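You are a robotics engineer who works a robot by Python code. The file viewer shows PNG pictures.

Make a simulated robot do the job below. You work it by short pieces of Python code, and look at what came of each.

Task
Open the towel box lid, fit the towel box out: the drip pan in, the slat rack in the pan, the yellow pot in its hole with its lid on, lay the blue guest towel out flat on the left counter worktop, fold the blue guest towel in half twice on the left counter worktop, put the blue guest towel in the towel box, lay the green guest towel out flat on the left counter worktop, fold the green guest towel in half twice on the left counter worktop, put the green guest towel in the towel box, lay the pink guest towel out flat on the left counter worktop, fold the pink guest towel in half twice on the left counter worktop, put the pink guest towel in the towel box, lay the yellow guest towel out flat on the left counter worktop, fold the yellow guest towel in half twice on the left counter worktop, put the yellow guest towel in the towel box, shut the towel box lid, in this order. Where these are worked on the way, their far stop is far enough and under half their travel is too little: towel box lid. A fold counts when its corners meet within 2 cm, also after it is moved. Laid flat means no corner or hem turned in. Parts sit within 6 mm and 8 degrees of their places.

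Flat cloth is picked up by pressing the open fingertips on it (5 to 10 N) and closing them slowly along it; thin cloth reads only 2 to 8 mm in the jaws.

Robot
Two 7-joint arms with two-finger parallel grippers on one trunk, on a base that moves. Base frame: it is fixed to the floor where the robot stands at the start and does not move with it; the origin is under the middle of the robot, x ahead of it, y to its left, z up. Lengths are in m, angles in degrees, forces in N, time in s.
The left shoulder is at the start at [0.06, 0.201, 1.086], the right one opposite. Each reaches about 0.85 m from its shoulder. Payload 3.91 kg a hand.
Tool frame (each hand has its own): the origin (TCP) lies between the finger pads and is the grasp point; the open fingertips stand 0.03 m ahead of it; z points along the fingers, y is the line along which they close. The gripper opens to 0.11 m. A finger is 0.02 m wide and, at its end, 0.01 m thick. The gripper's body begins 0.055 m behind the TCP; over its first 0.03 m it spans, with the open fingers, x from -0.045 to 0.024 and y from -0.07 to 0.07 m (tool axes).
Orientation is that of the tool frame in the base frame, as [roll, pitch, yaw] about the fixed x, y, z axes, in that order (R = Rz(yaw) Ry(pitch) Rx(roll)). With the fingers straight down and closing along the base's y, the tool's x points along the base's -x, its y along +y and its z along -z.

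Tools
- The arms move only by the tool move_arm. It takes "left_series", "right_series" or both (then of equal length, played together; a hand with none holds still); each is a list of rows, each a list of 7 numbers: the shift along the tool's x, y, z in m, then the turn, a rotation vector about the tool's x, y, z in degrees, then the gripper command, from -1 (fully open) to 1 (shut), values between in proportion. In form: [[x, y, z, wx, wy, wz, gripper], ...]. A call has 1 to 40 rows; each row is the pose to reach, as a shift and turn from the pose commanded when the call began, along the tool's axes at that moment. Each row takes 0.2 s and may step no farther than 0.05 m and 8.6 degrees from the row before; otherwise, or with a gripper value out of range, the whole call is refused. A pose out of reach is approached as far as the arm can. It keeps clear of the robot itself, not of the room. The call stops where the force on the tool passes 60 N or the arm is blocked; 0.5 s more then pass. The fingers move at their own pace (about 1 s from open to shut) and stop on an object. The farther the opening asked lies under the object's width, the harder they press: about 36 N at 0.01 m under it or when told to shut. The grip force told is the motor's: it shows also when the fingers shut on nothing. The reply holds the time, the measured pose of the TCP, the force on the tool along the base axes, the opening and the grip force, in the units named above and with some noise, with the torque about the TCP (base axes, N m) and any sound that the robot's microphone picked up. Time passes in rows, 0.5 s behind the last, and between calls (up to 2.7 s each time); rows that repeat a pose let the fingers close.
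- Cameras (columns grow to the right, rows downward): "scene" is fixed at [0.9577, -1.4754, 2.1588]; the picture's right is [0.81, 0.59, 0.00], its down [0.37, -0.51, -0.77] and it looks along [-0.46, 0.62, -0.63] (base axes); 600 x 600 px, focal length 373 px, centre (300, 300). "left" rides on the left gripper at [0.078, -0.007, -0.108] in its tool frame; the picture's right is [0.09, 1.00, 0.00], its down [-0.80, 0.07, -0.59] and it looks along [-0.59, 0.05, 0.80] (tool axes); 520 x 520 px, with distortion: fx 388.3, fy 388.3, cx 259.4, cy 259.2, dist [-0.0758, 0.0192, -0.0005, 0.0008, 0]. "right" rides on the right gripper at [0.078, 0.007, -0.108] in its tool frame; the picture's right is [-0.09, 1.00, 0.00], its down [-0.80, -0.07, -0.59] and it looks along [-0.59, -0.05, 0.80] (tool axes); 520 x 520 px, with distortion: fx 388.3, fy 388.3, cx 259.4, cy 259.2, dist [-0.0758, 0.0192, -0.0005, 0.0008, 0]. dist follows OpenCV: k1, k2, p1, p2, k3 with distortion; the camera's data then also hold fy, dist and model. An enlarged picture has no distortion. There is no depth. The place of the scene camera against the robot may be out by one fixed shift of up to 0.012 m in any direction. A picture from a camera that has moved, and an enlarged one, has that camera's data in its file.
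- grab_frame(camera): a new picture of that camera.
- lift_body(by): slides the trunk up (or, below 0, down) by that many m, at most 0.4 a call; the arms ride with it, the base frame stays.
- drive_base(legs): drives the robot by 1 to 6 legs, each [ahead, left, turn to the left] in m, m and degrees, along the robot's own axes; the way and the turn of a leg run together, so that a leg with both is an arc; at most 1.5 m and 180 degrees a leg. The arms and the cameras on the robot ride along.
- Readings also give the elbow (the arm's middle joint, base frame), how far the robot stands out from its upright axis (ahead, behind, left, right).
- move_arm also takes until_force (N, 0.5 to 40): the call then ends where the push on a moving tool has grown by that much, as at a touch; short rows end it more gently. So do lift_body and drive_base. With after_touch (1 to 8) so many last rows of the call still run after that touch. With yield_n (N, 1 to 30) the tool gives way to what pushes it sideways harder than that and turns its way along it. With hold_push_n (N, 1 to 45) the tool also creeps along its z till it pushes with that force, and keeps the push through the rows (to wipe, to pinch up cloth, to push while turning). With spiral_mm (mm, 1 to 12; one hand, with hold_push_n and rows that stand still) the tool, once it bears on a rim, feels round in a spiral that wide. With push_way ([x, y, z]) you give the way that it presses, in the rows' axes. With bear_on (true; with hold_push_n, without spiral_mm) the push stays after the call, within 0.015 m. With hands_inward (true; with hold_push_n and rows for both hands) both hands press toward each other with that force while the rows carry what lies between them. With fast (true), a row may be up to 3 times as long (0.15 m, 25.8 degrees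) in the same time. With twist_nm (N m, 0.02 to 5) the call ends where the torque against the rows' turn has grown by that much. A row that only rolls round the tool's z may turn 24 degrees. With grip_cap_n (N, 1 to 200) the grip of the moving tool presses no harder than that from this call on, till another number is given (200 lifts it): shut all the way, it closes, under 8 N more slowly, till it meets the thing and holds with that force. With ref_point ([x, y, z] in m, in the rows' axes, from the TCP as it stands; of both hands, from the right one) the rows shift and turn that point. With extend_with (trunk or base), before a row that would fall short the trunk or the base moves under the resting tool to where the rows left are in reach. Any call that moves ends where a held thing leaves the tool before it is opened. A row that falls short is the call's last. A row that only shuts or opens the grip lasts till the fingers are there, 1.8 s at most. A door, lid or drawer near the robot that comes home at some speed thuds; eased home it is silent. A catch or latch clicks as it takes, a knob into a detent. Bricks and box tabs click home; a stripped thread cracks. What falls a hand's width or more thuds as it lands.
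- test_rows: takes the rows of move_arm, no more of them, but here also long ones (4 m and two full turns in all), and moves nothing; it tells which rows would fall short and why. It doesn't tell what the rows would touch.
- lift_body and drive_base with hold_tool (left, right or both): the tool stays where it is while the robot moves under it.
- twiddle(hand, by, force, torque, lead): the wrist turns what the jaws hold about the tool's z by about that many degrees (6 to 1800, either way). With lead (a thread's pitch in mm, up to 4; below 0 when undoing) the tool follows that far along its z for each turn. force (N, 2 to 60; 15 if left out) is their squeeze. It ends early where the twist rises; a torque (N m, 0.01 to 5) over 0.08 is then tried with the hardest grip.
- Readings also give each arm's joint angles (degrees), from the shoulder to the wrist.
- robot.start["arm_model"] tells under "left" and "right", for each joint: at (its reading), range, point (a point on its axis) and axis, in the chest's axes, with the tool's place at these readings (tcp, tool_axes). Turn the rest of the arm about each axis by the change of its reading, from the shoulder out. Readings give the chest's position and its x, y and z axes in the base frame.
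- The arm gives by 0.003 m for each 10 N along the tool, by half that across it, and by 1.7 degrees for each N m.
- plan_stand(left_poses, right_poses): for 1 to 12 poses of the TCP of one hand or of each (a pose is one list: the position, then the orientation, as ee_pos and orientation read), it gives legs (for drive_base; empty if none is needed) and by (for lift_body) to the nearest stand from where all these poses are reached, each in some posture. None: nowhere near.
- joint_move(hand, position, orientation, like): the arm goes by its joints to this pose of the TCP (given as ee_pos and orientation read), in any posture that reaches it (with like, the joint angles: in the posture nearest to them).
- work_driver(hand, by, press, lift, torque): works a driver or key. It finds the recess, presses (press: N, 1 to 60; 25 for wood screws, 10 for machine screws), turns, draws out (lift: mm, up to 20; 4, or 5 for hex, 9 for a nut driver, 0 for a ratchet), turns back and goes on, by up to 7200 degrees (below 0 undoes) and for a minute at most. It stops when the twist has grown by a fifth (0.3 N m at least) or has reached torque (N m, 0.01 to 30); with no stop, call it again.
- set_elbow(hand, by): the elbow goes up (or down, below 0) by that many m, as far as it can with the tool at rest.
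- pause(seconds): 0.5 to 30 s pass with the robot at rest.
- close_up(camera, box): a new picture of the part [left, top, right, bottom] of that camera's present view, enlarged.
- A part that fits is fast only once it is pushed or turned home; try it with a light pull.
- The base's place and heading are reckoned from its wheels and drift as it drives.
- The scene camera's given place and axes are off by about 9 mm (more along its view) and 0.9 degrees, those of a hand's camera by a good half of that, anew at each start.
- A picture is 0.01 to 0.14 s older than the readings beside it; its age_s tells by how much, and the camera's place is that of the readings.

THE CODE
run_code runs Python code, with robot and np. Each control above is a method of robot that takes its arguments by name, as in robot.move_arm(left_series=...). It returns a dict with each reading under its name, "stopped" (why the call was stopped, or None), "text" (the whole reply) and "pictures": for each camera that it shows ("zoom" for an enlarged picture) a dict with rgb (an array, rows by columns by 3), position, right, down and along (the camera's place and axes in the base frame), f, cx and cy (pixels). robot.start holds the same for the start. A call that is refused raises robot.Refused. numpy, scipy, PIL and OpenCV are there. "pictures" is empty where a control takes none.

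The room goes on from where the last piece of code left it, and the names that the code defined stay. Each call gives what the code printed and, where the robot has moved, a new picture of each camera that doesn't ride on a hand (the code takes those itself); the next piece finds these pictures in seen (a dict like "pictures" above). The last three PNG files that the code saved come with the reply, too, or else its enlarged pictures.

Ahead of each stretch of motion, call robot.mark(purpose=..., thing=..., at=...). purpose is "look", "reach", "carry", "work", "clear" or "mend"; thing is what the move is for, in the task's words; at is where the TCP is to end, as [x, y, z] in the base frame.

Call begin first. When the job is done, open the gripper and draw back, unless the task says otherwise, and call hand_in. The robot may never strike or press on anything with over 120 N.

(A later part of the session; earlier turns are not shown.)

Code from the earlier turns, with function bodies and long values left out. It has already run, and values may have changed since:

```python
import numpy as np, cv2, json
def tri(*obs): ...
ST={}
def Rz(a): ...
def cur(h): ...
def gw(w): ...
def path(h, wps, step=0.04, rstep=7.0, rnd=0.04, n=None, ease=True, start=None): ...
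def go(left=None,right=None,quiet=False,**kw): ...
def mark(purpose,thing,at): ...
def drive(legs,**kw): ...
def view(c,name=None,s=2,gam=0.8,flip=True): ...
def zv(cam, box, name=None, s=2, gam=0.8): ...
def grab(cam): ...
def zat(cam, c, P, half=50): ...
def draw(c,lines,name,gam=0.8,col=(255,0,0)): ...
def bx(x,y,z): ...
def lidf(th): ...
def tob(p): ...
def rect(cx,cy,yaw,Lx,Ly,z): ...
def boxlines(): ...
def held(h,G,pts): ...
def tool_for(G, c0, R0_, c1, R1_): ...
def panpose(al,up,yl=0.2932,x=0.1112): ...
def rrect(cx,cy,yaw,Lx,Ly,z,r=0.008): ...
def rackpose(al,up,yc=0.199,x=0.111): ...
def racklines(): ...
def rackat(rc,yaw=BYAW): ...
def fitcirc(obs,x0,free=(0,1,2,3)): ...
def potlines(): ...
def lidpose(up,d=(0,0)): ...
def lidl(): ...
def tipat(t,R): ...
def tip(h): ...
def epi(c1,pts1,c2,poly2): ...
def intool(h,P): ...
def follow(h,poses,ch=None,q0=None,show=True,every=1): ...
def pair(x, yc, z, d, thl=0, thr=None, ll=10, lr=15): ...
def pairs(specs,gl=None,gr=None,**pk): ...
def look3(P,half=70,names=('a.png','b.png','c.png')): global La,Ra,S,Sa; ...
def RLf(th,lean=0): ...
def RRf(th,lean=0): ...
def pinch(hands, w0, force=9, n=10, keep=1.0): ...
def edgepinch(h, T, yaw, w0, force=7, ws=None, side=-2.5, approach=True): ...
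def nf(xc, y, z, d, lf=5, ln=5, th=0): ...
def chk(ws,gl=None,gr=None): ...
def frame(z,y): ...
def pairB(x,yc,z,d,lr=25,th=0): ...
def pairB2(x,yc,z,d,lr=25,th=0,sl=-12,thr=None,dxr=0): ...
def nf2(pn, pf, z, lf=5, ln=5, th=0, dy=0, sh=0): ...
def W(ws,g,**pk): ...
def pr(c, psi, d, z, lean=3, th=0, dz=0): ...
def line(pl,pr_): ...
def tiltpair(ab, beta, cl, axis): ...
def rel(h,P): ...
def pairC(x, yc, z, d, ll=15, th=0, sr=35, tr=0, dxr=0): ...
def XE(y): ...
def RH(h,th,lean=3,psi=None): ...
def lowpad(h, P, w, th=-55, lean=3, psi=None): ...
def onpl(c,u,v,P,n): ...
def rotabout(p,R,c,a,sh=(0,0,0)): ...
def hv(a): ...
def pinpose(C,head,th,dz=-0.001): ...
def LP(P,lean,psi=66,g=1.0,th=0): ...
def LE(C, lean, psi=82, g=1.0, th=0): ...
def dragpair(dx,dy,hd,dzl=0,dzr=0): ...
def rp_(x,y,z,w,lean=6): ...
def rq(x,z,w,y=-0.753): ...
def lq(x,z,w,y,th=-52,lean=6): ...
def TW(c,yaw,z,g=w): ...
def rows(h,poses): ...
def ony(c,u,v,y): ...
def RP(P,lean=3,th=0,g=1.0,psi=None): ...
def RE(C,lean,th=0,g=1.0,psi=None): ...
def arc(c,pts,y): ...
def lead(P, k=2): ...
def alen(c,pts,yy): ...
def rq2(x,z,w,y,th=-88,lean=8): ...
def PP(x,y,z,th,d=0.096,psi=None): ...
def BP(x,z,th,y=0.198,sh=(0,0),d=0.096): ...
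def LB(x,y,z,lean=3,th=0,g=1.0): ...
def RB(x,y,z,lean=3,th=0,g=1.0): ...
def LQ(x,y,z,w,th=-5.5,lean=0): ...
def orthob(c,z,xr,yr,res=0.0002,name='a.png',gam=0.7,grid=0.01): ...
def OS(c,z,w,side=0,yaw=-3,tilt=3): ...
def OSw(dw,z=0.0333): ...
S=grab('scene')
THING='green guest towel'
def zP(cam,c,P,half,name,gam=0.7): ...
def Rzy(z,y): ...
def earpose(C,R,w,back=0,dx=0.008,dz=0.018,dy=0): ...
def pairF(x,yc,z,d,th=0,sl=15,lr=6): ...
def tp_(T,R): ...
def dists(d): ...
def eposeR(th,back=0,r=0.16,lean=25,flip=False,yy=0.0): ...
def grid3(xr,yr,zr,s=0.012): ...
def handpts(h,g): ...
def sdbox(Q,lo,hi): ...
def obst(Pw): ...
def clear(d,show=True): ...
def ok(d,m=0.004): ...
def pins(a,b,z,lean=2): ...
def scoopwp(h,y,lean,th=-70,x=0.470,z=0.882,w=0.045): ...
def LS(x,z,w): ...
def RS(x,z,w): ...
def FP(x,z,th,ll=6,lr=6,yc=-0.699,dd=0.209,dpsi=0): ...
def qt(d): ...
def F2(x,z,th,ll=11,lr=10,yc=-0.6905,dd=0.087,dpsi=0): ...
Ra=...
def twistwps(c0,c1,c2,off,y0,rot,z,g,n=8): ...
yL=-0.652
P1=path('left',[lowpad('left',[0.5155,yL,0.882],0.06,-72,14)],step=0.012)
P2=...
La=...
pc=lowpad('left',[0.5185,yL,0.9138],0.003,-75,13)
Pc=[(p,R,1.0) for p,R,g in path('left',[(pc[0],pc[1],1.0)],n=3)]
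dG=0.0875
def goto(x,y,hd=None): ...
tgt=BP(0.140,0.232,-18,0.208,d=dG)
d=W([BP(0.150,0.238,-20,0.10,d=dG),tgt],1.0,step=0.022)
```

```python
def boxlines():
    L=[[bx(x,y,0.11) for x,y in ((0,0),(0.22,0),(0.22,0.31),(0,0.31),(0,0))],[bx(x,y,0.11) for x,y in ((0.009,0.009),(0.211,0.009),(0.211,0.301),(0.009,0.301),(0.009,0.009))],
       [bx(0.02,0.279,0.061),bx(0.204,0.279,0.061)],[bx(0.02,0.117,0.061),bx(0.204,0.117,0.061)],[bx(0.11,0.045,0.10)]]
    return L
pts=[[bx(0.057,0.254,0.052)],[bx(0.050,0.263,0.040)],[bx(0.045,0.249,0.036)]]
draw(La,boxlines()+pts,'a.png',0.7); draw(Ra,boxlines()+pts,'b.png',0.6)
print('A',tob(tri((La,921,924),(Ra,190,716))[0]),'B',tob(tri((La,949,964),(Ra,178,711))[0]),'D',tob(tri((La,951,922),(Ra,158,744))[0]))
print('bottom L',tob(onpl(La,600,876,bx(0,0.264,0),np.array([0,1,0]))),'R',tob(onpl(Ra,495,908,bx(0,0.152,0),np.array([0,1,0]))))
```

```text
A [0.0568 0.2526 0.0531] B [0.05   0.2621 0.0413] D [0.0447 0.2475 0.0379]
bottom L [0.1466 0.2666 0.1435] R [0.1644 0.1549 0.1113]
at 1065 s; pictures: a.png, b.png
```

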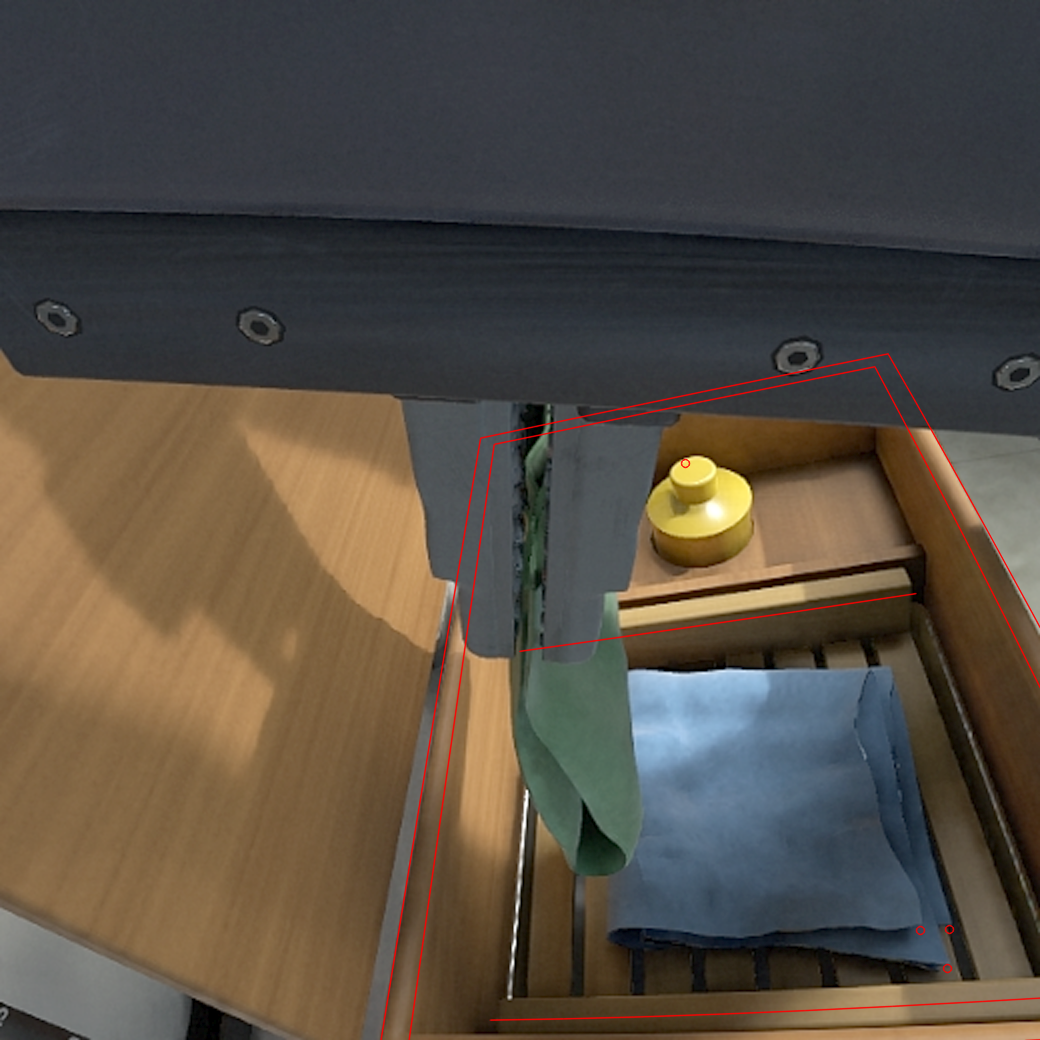

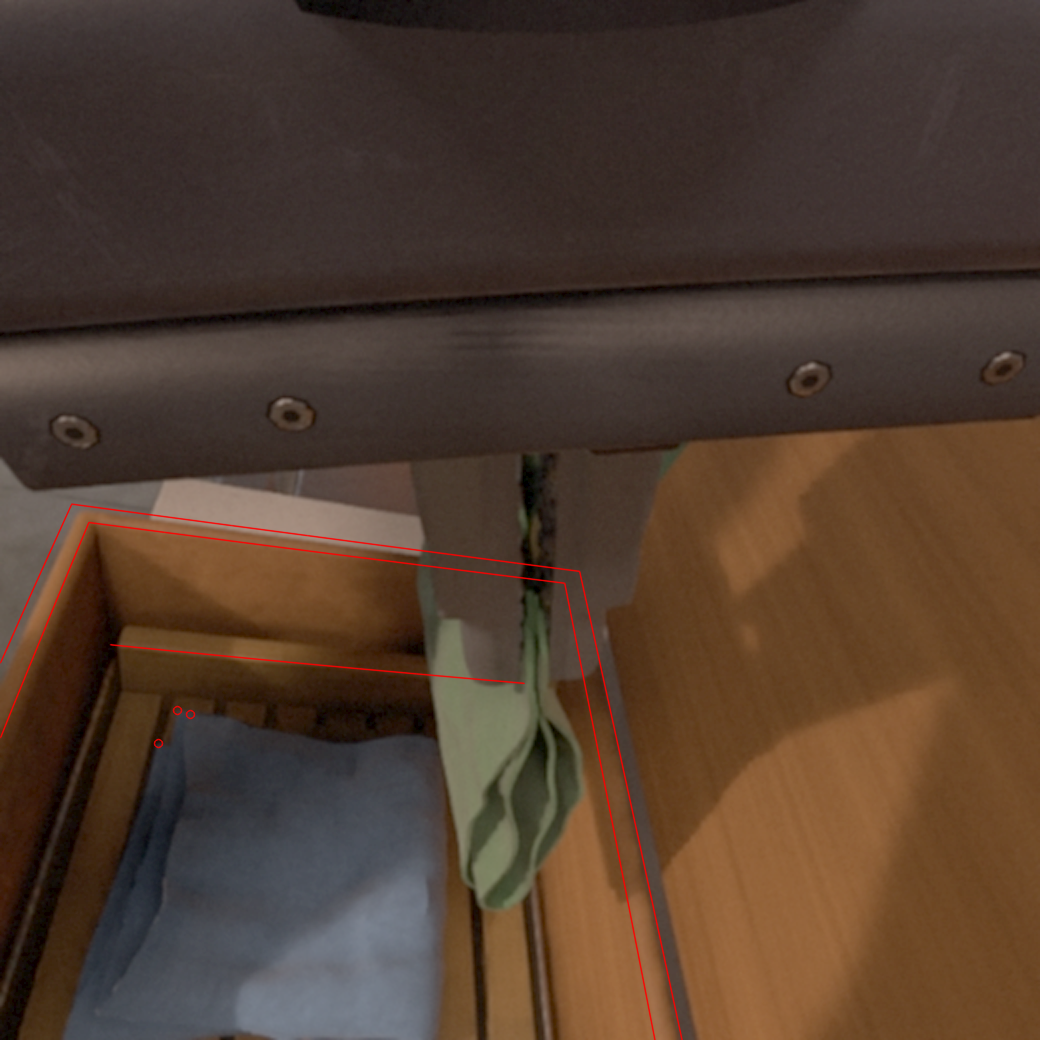

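```python
yB=0.208
ws=[BP(0.146,0.156,-20,yB,d=dG),BP(0.137,0.135,-24,yB,d=dG),BP(0.106,0.115,-29,yB,d=dG)]
d=W(ws,1.0,step=0.011,rstep=4)
dx=W(ws+[BP(0.066,0.084,-35,yB,d=dG)],gw(0.022),step=0.011,rstep=4); ok(dx)
print(len(d['left']))
if ok(d):
    mark('carry',THING,d['left'][-1][0]); go(**d)
    La=view(grab('left'),'b.png',2,0.7); Ra=view(grab('right'),'c.png',2,0.55)
```

```text
clearance mm: l body-box 19 (row 17), l fingers-box 6 (row 18), r body-box 22 (row 18), r fingers-box 4 (row 18)
every row is in reach
15
clearance mm: all over 25
every row is in reach
t=1068.5 stop=None
 l p=[0.6421, -0.2399, 1.0486] o=[150.5, 9.8, 82.2] F=[0.0, 0.1, 0.4] M=[0.0, 0.04, 0.0] w=0.0040 gf=36.0 q=[-22.3, 3.3, -58.6, 112.9, 21.5, 39.8, -147.1]
 r p=[0.6388, -0.3389, 1.0488] o=[-150.7, 8.7, -87.4] F=[0.9, 0.8, -0.2] M=[-0.1, 0.13, -0.06] w=0.0043 gf=35.5 q=[-90.9, 74.3, -58.7, 69.6, 34.6, 50.1, -51.7]
  >> left joints allow a turn about the tool's z of: [20.0, -200.0] | right joints allow a turn about the tool's z of: [50.0, -170.0]
at 1069 s; pictures: scene, b.png, c.png
```

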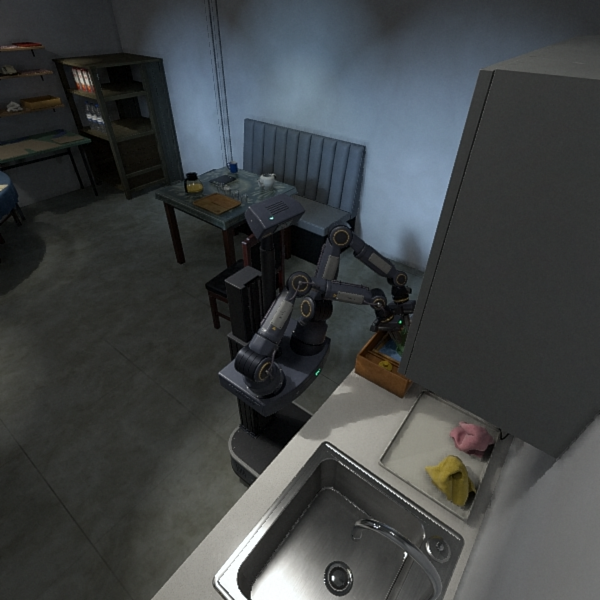

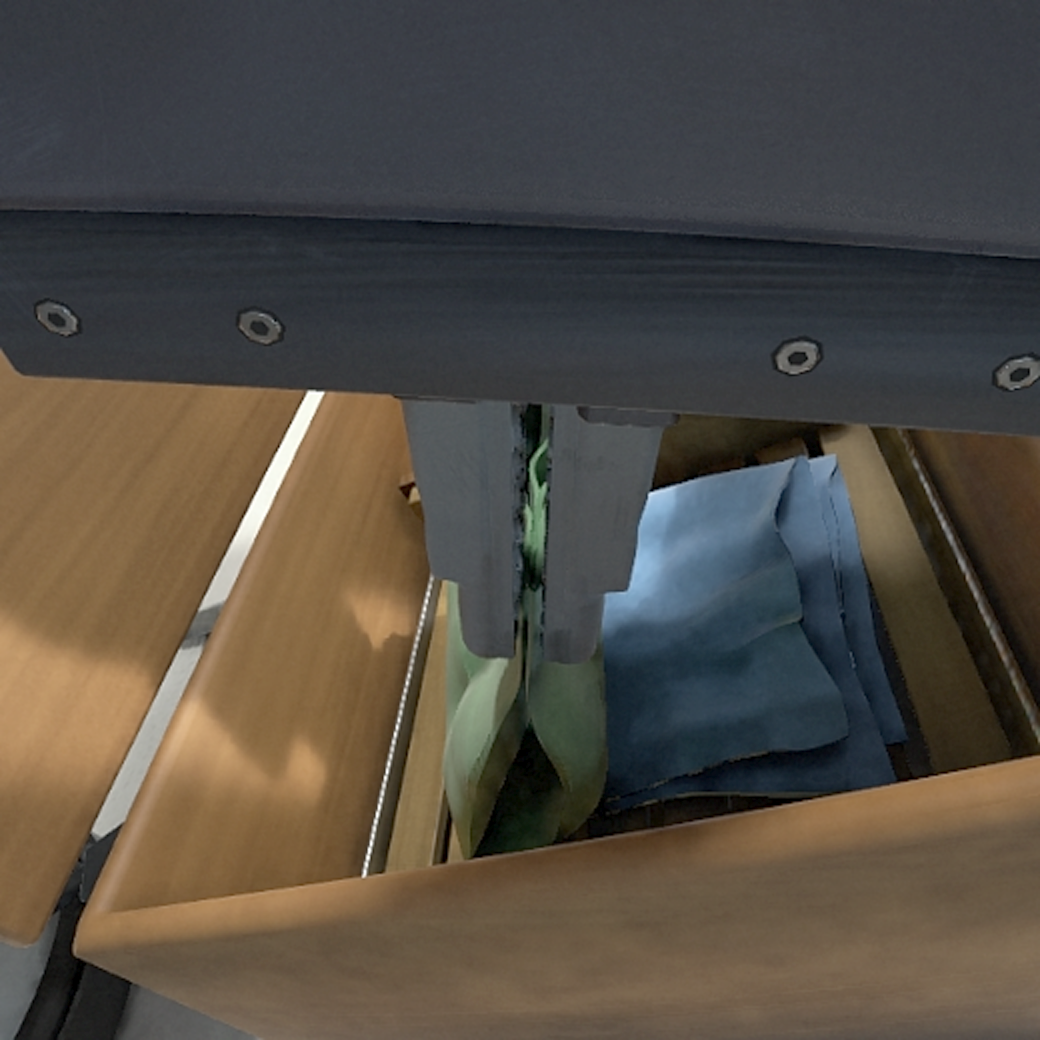

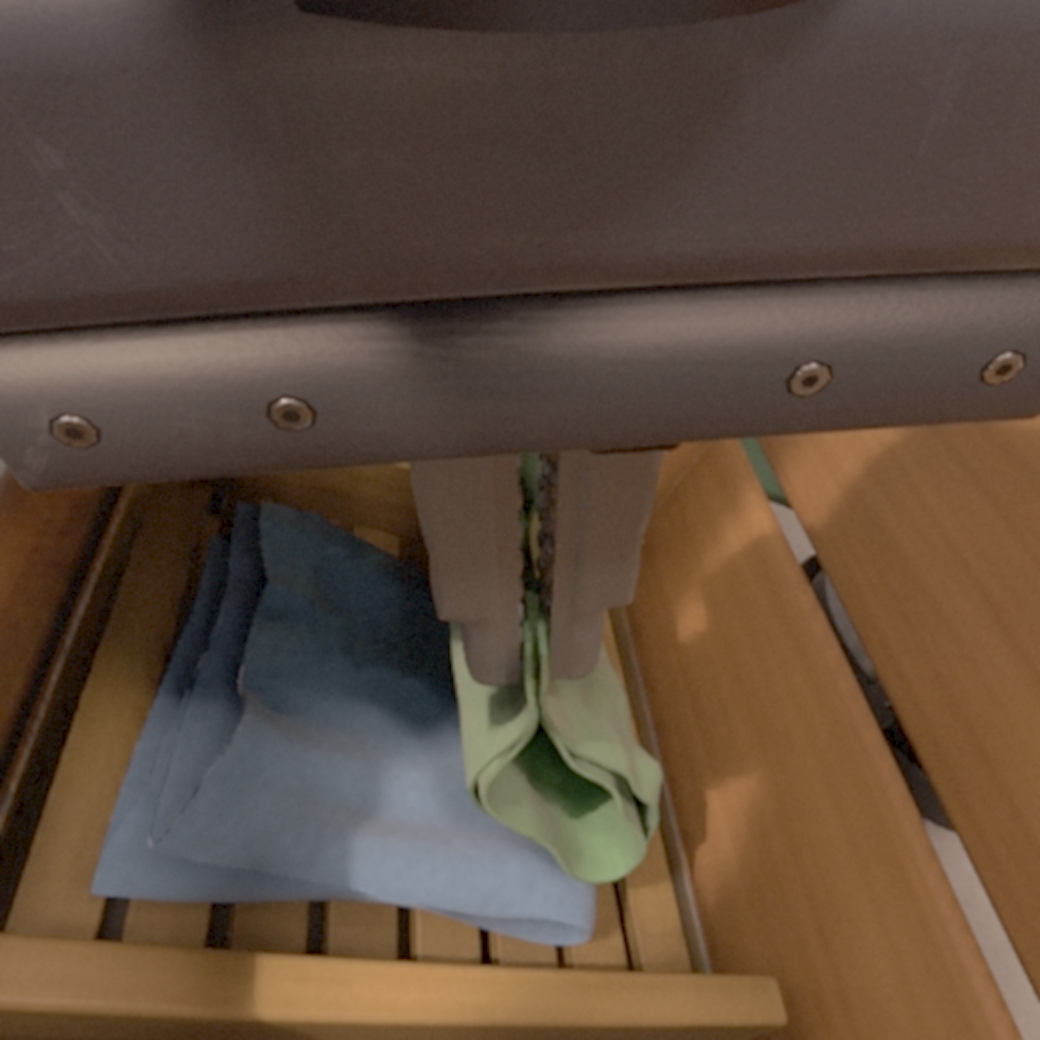

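```python
for n,a,b in (('A',(848,735),(262,504)),('B',(897,784),(238,503)),('D',(906,741),(213,540)),('Ft',(800,457),(151,845)),('Fb',(835,456),(92,892))):
    P,e=tri((La,)+a,(Ra,)+b); print(n,tob(P),e)
Lz=zv('left',(720,600,960,840),'a.png',2,0.6); Rz1=zv('right',(130,460,370,700),'b.png',2,0.5)
```

```text
A [0.0559 0.2521 0.0501] [0.0005, 0.0005]
B [0.0493 0.2608 0.0395] [0.0001, 0.0001]
D [0.0446 0.2473 0.0338] [0.0001, 0.0001]
Ft [0.0465 0.1436 0.0446] [0.0008, 0.0008]
Fb [0.0364 0.1363 0.0341] [0.0002, 0.0002]
at 1069 s; pictures: a.png, b.png
```

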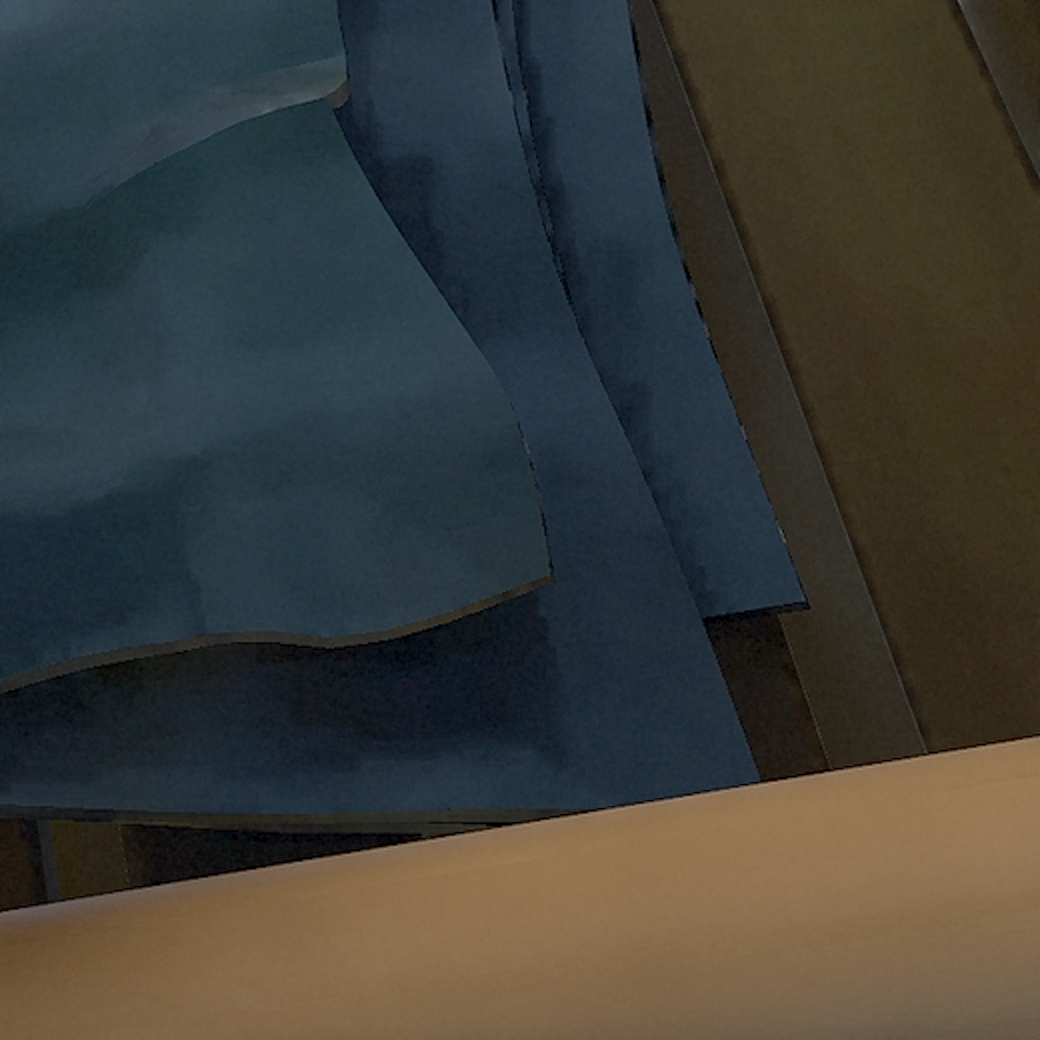

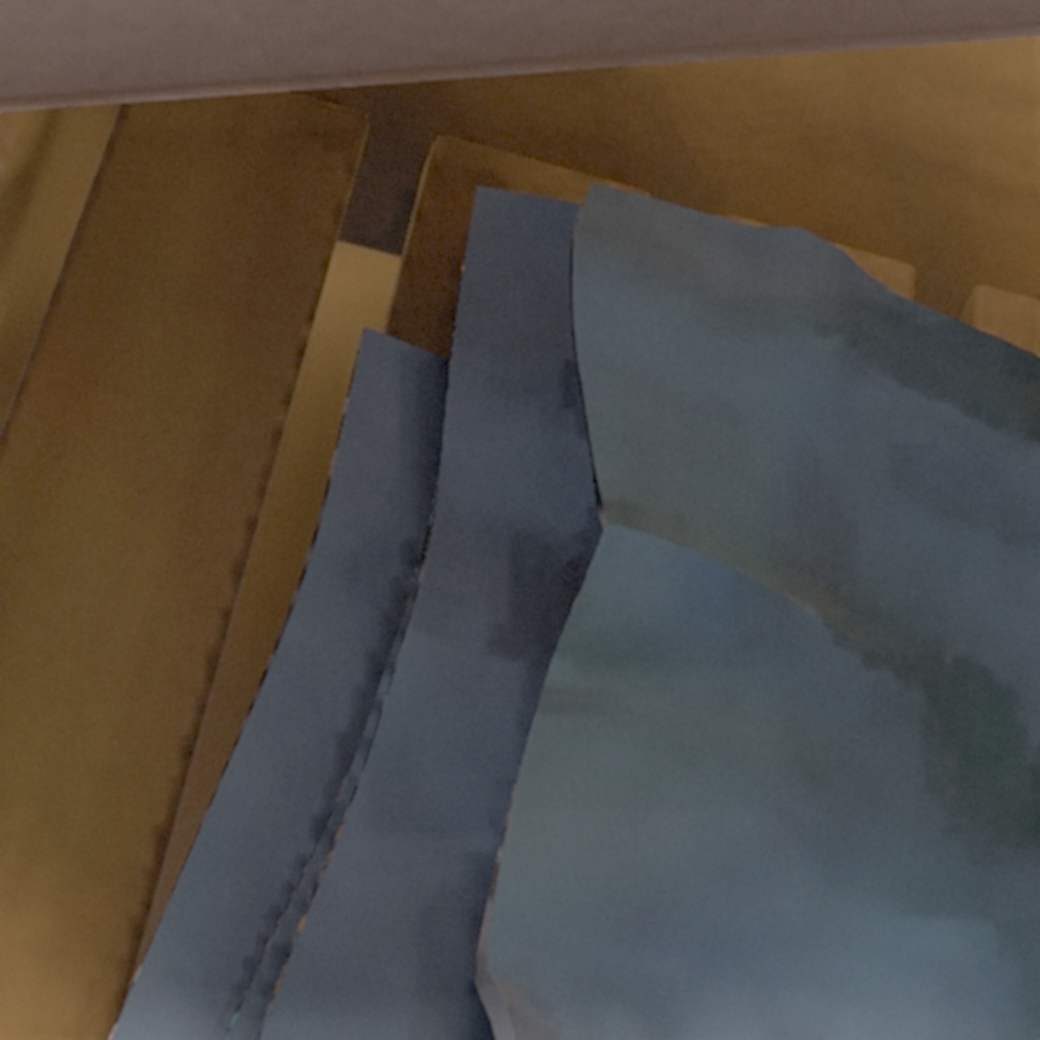

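```python
d=W([BP(0.084,0.102,-33,yB,d=dG),BP(0.067,0.084,-35,yB,d=dG)],1.0,step=0.008,rstep=4)
if ok(d):
    go(**d)
    La=view(grab('left'),'b.png',2,0.7); Ra=view(grab('right'),'c.png',2,0.55)
    Rz1=zv('right',(400,600,800,1000),'a.png',2,0.55)
```

```text
clearance mm: l body-box 19 (row 7), l fingers-box 17 (row 7), r body-box 21 (row 7), r fingers-box 16 (row 7)
every row is in reach
t=1071.2 stop=None
 l p=[0.6006, -0.2391, 1.0158] o=[144.6, 8.8, 81.3] F=[-0.1, 0.4, 0.5] M=[-0.02, 0.07, -0.03] w=0.0040 gf=36.2 q=[-19.3, -1.7, -62.4, 124.1, 33.9, 31.3, -168.7]
 r p=[0.5971, -0.3379, 1.0167] o=[-144.6, 8.1, -86.4] F=[1.0, 0.8, -0.3] M=[-0.1, 0.15, -0.07] w=0.0043 gf=35.8 q=[-92.9, 68.3, -42.3, 79.7, 6.1, 36.2, -29.1]
  >> left joints allow a turn about the tool's z of: [90.0, -340.0] | right joints allow a turn about the tool's z of: [0.0, -180.0]
at 1071 s; pictures: scene, b.png, c.png, a.png
```

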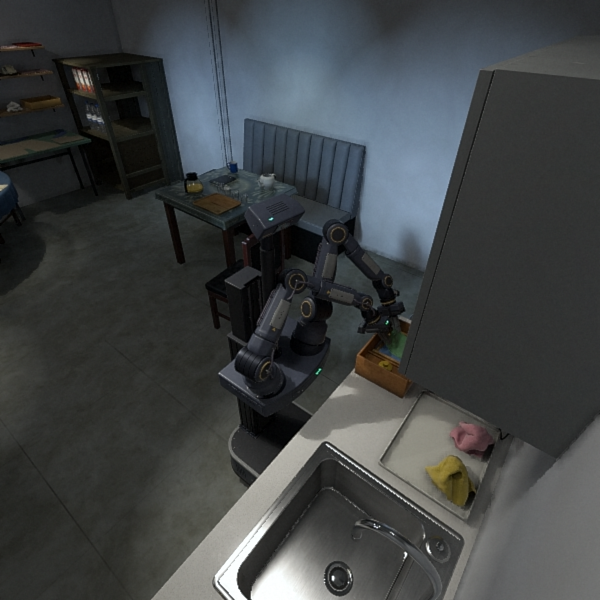

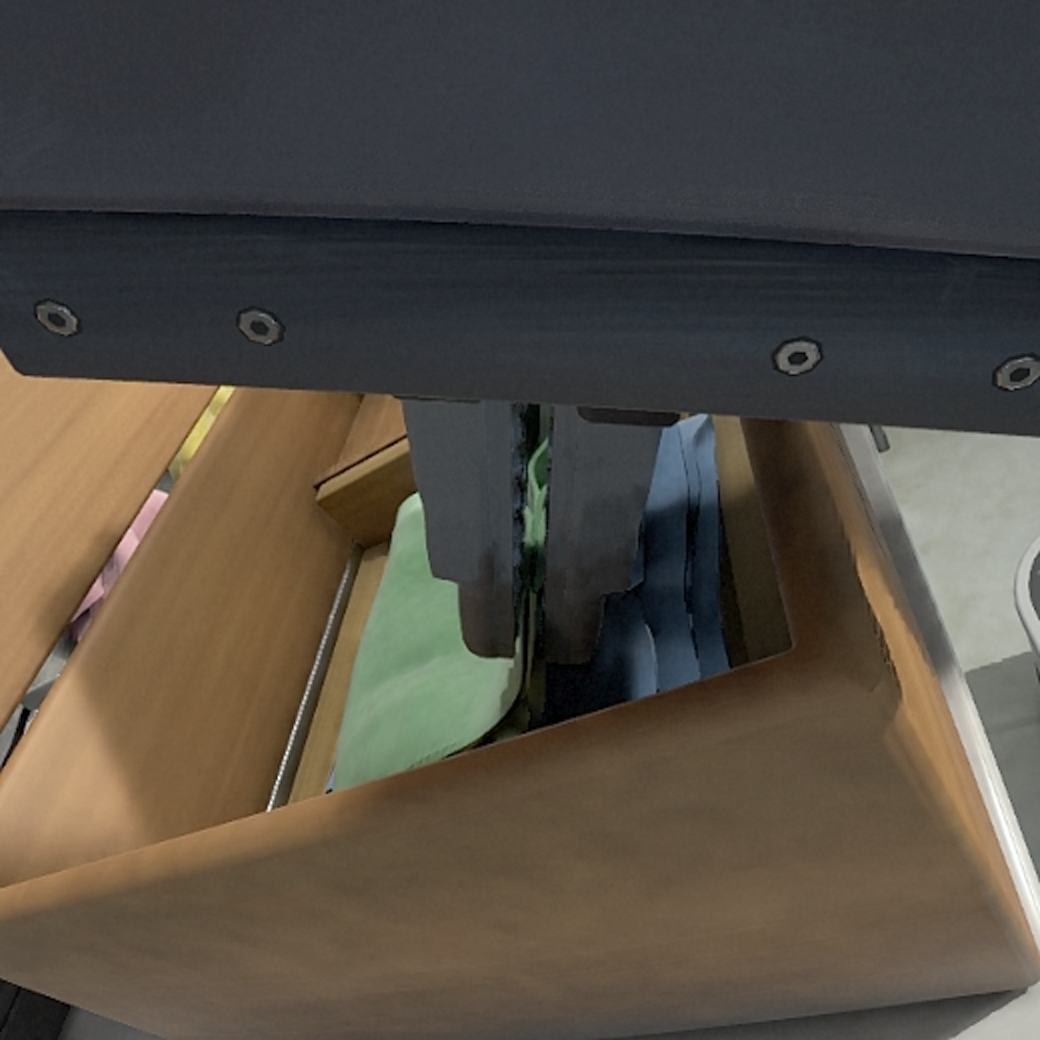

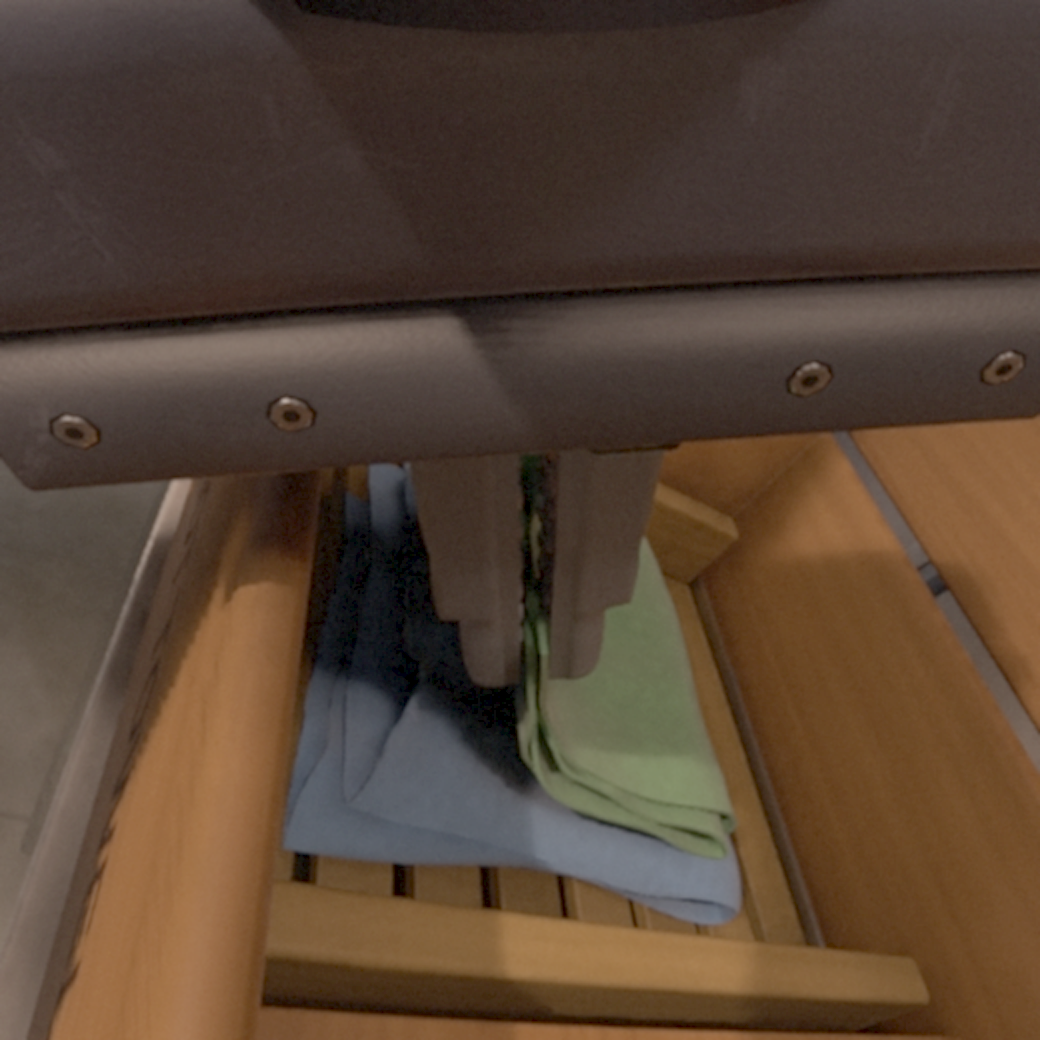

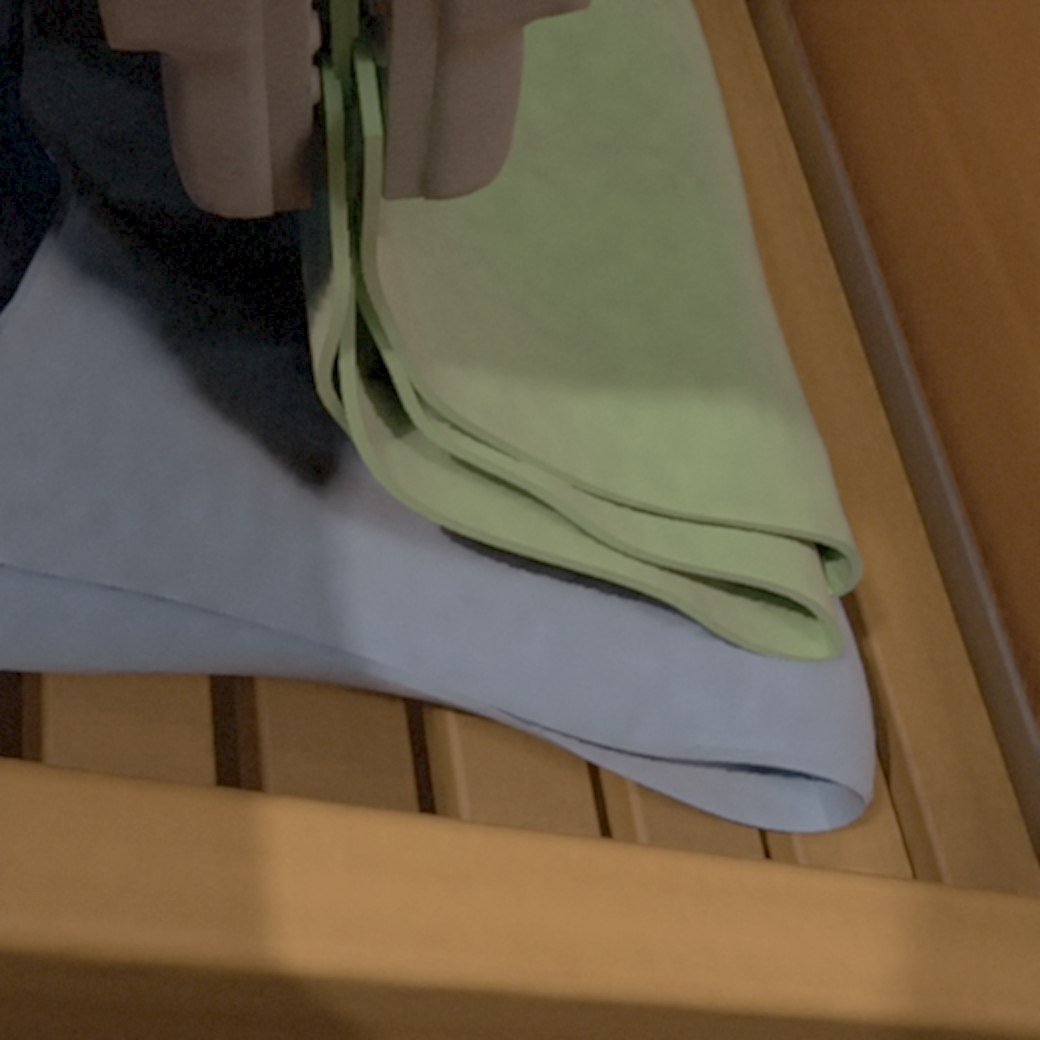

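```python
g=gw(0.021)
hold={h:[cur(h)+(g,)]*5 for h in ('left','right')}
d=W([BP(0.054,0.104,-32,yB,d=dG),BP(0.047,0.135,-26,yB,d=dG),BP(0.06,0.185,-15,yB,d=dG+0.01)],g,step=0.009,rstep=4)
d={h:hold[h]+[(p,R,g) for p,R,_ in d[h]] for h in d}
if ok(d,0.003):
    mark('clear',THING,d['left'][-1][0]); go(**d)
    La=view(grab('left'),'b.png',2,0.6); Ra=view(grab('right'),'c.png',2,0.5)
    Sa=view(zat('scene',S,bx(0.07,0.2,0.06),28),'a.png',2,0.55,flip=False)
```

```text
clearance mm: l body-box 19 (row 0), l fingers-box 7 (row 0), r body-box 21 (row 0), r fingers-box 5 (row 0)
every row is in reach
t=1076.5 stop=None
 l p=[0.6035, -0.2348, 1.1213] o=[164.7, 10.7, 85.0] F=[0.0, 0.1, 0.6] M=[-0.01, 0.01, -0.01] w=0.0209 gf=0.0 q=[-12.6, -5.5, -38.0, 102.0, -5.0, 65.3, -118.3]
 r p=[0.5992, -0.3428, 1.1215] o=[-164.6, 9.5, -89.7] F=[0.7, 0.6, -0.6] M=[-0.08, 0.1, -0.02] w=0.0212 gf=0.0 q=[-75.4, 57.1, -25.0, 60.0, 3.2, 66.6, -34.1]
  >> left joints allow a turn about the tool's z of: [50.0, -290.0] | right joints allow a turn about the tool's z of: [230.0, -160.0]
at 1077 s; pictures: scene, b.png, c.png, a.png
```

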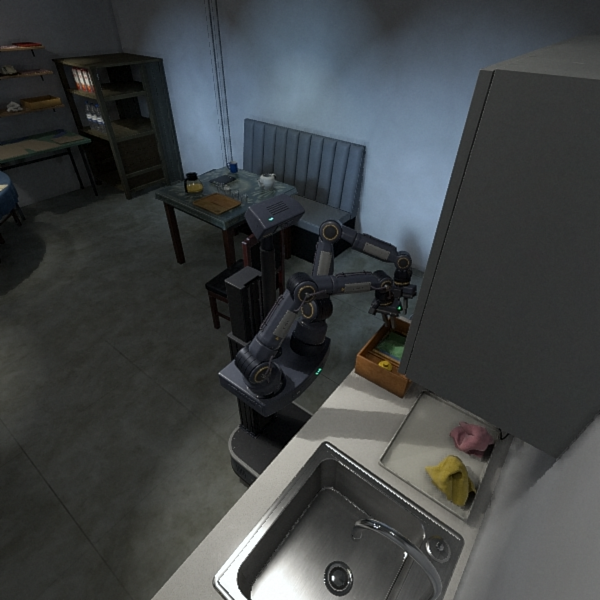

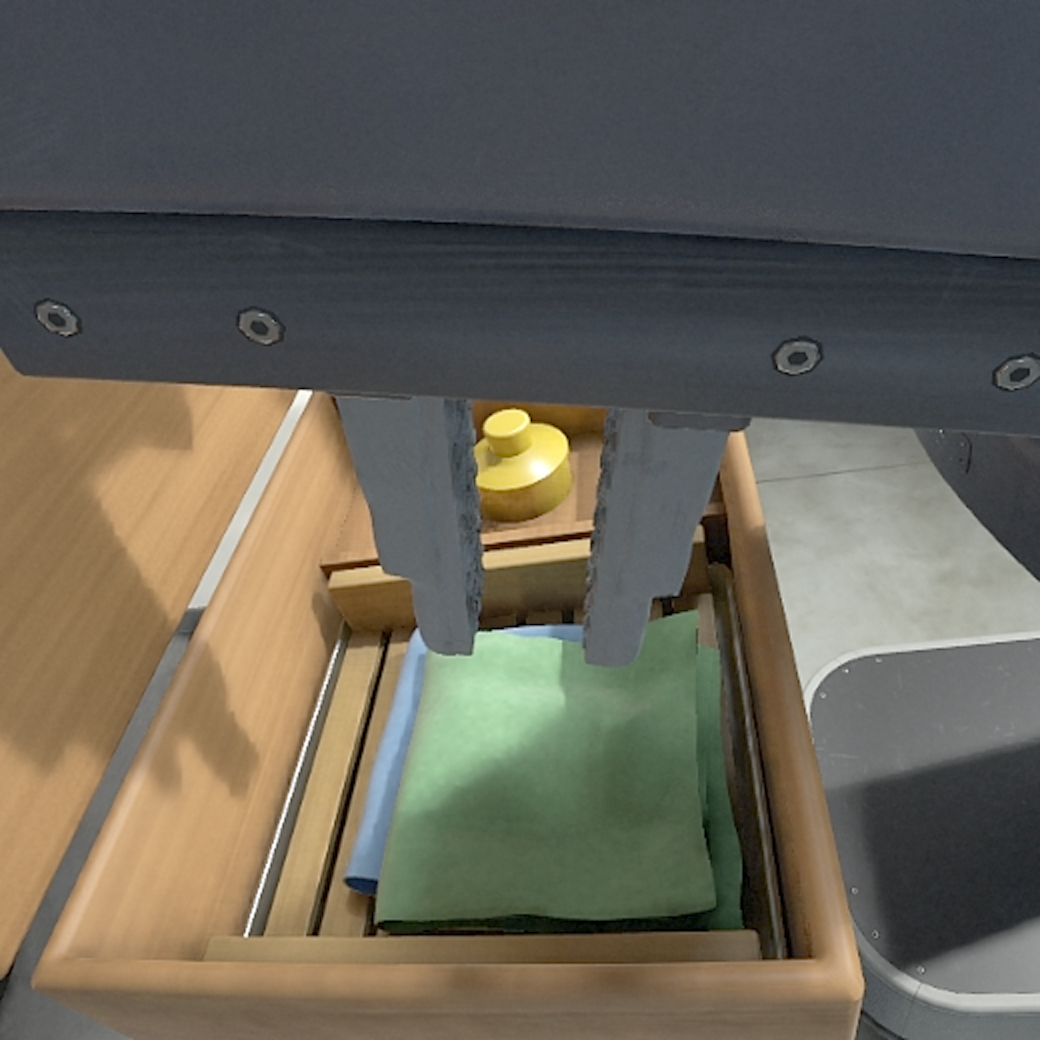

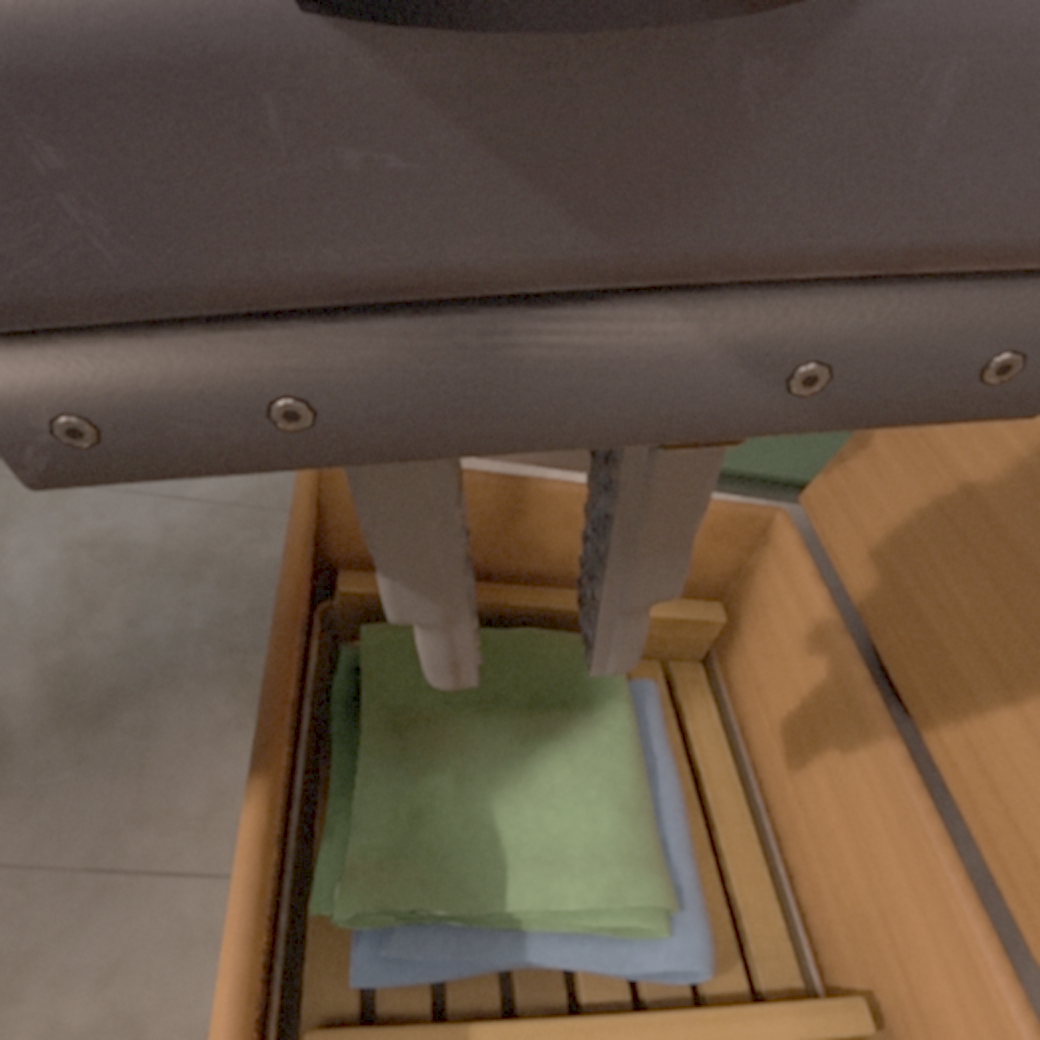

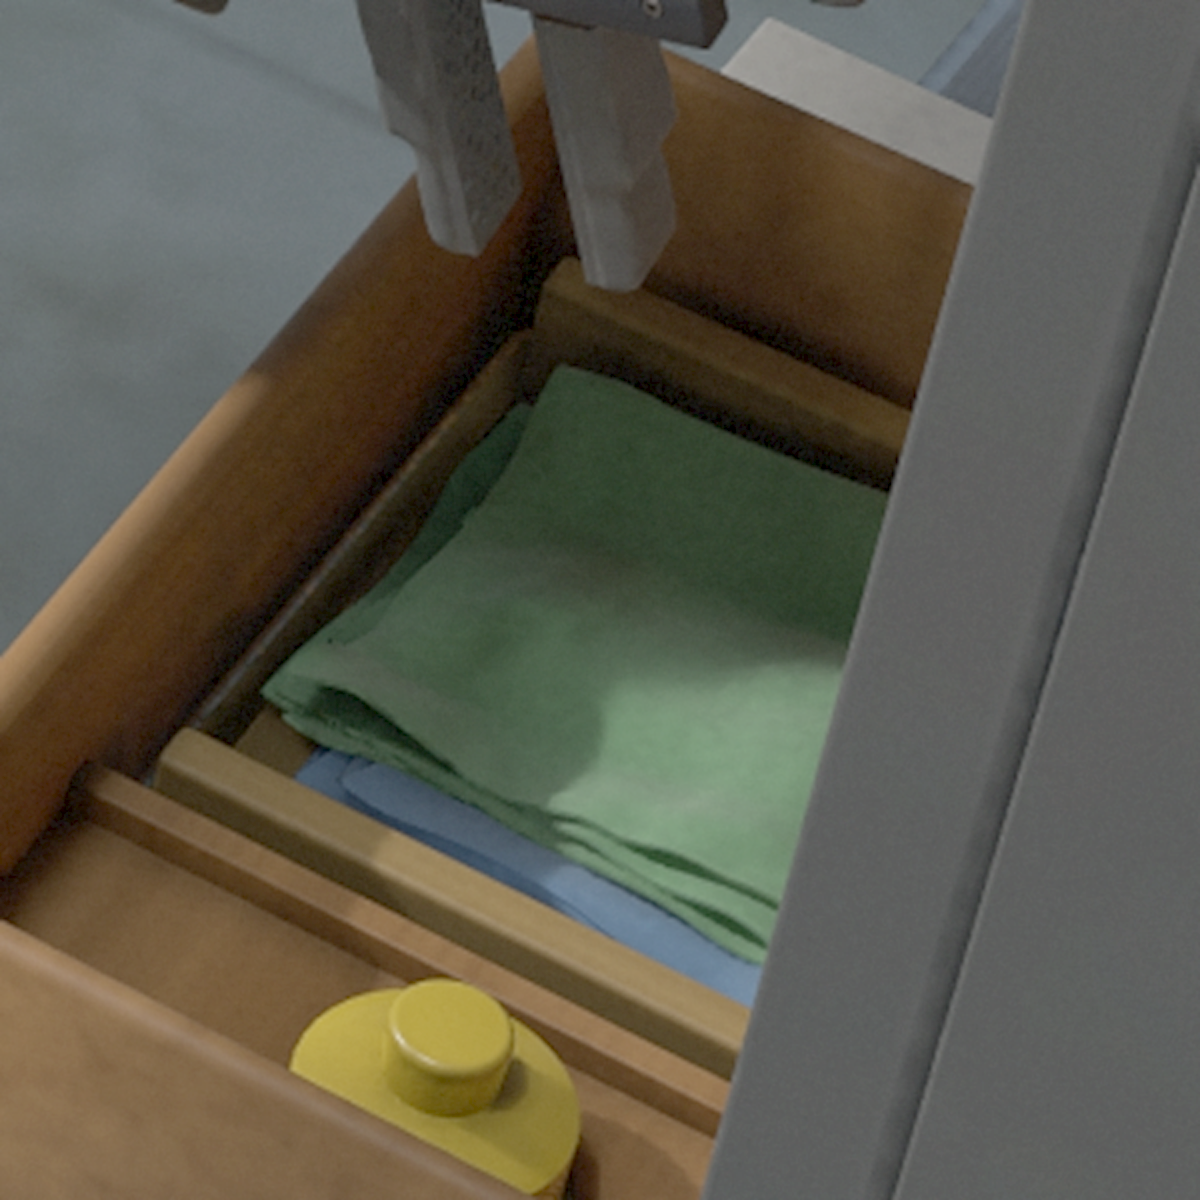

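```python
Lk=zv('left',(620,570,780,730),'a.png',2,0.6); Rk=zv('right',(270,840,430,1000),'b.png',2,0.5); Rf=zv('right',(290,580,450,740),'c.png',2,0.45)
```

```text
at 1077 s; pictures: a.png, b.png, c.png
```

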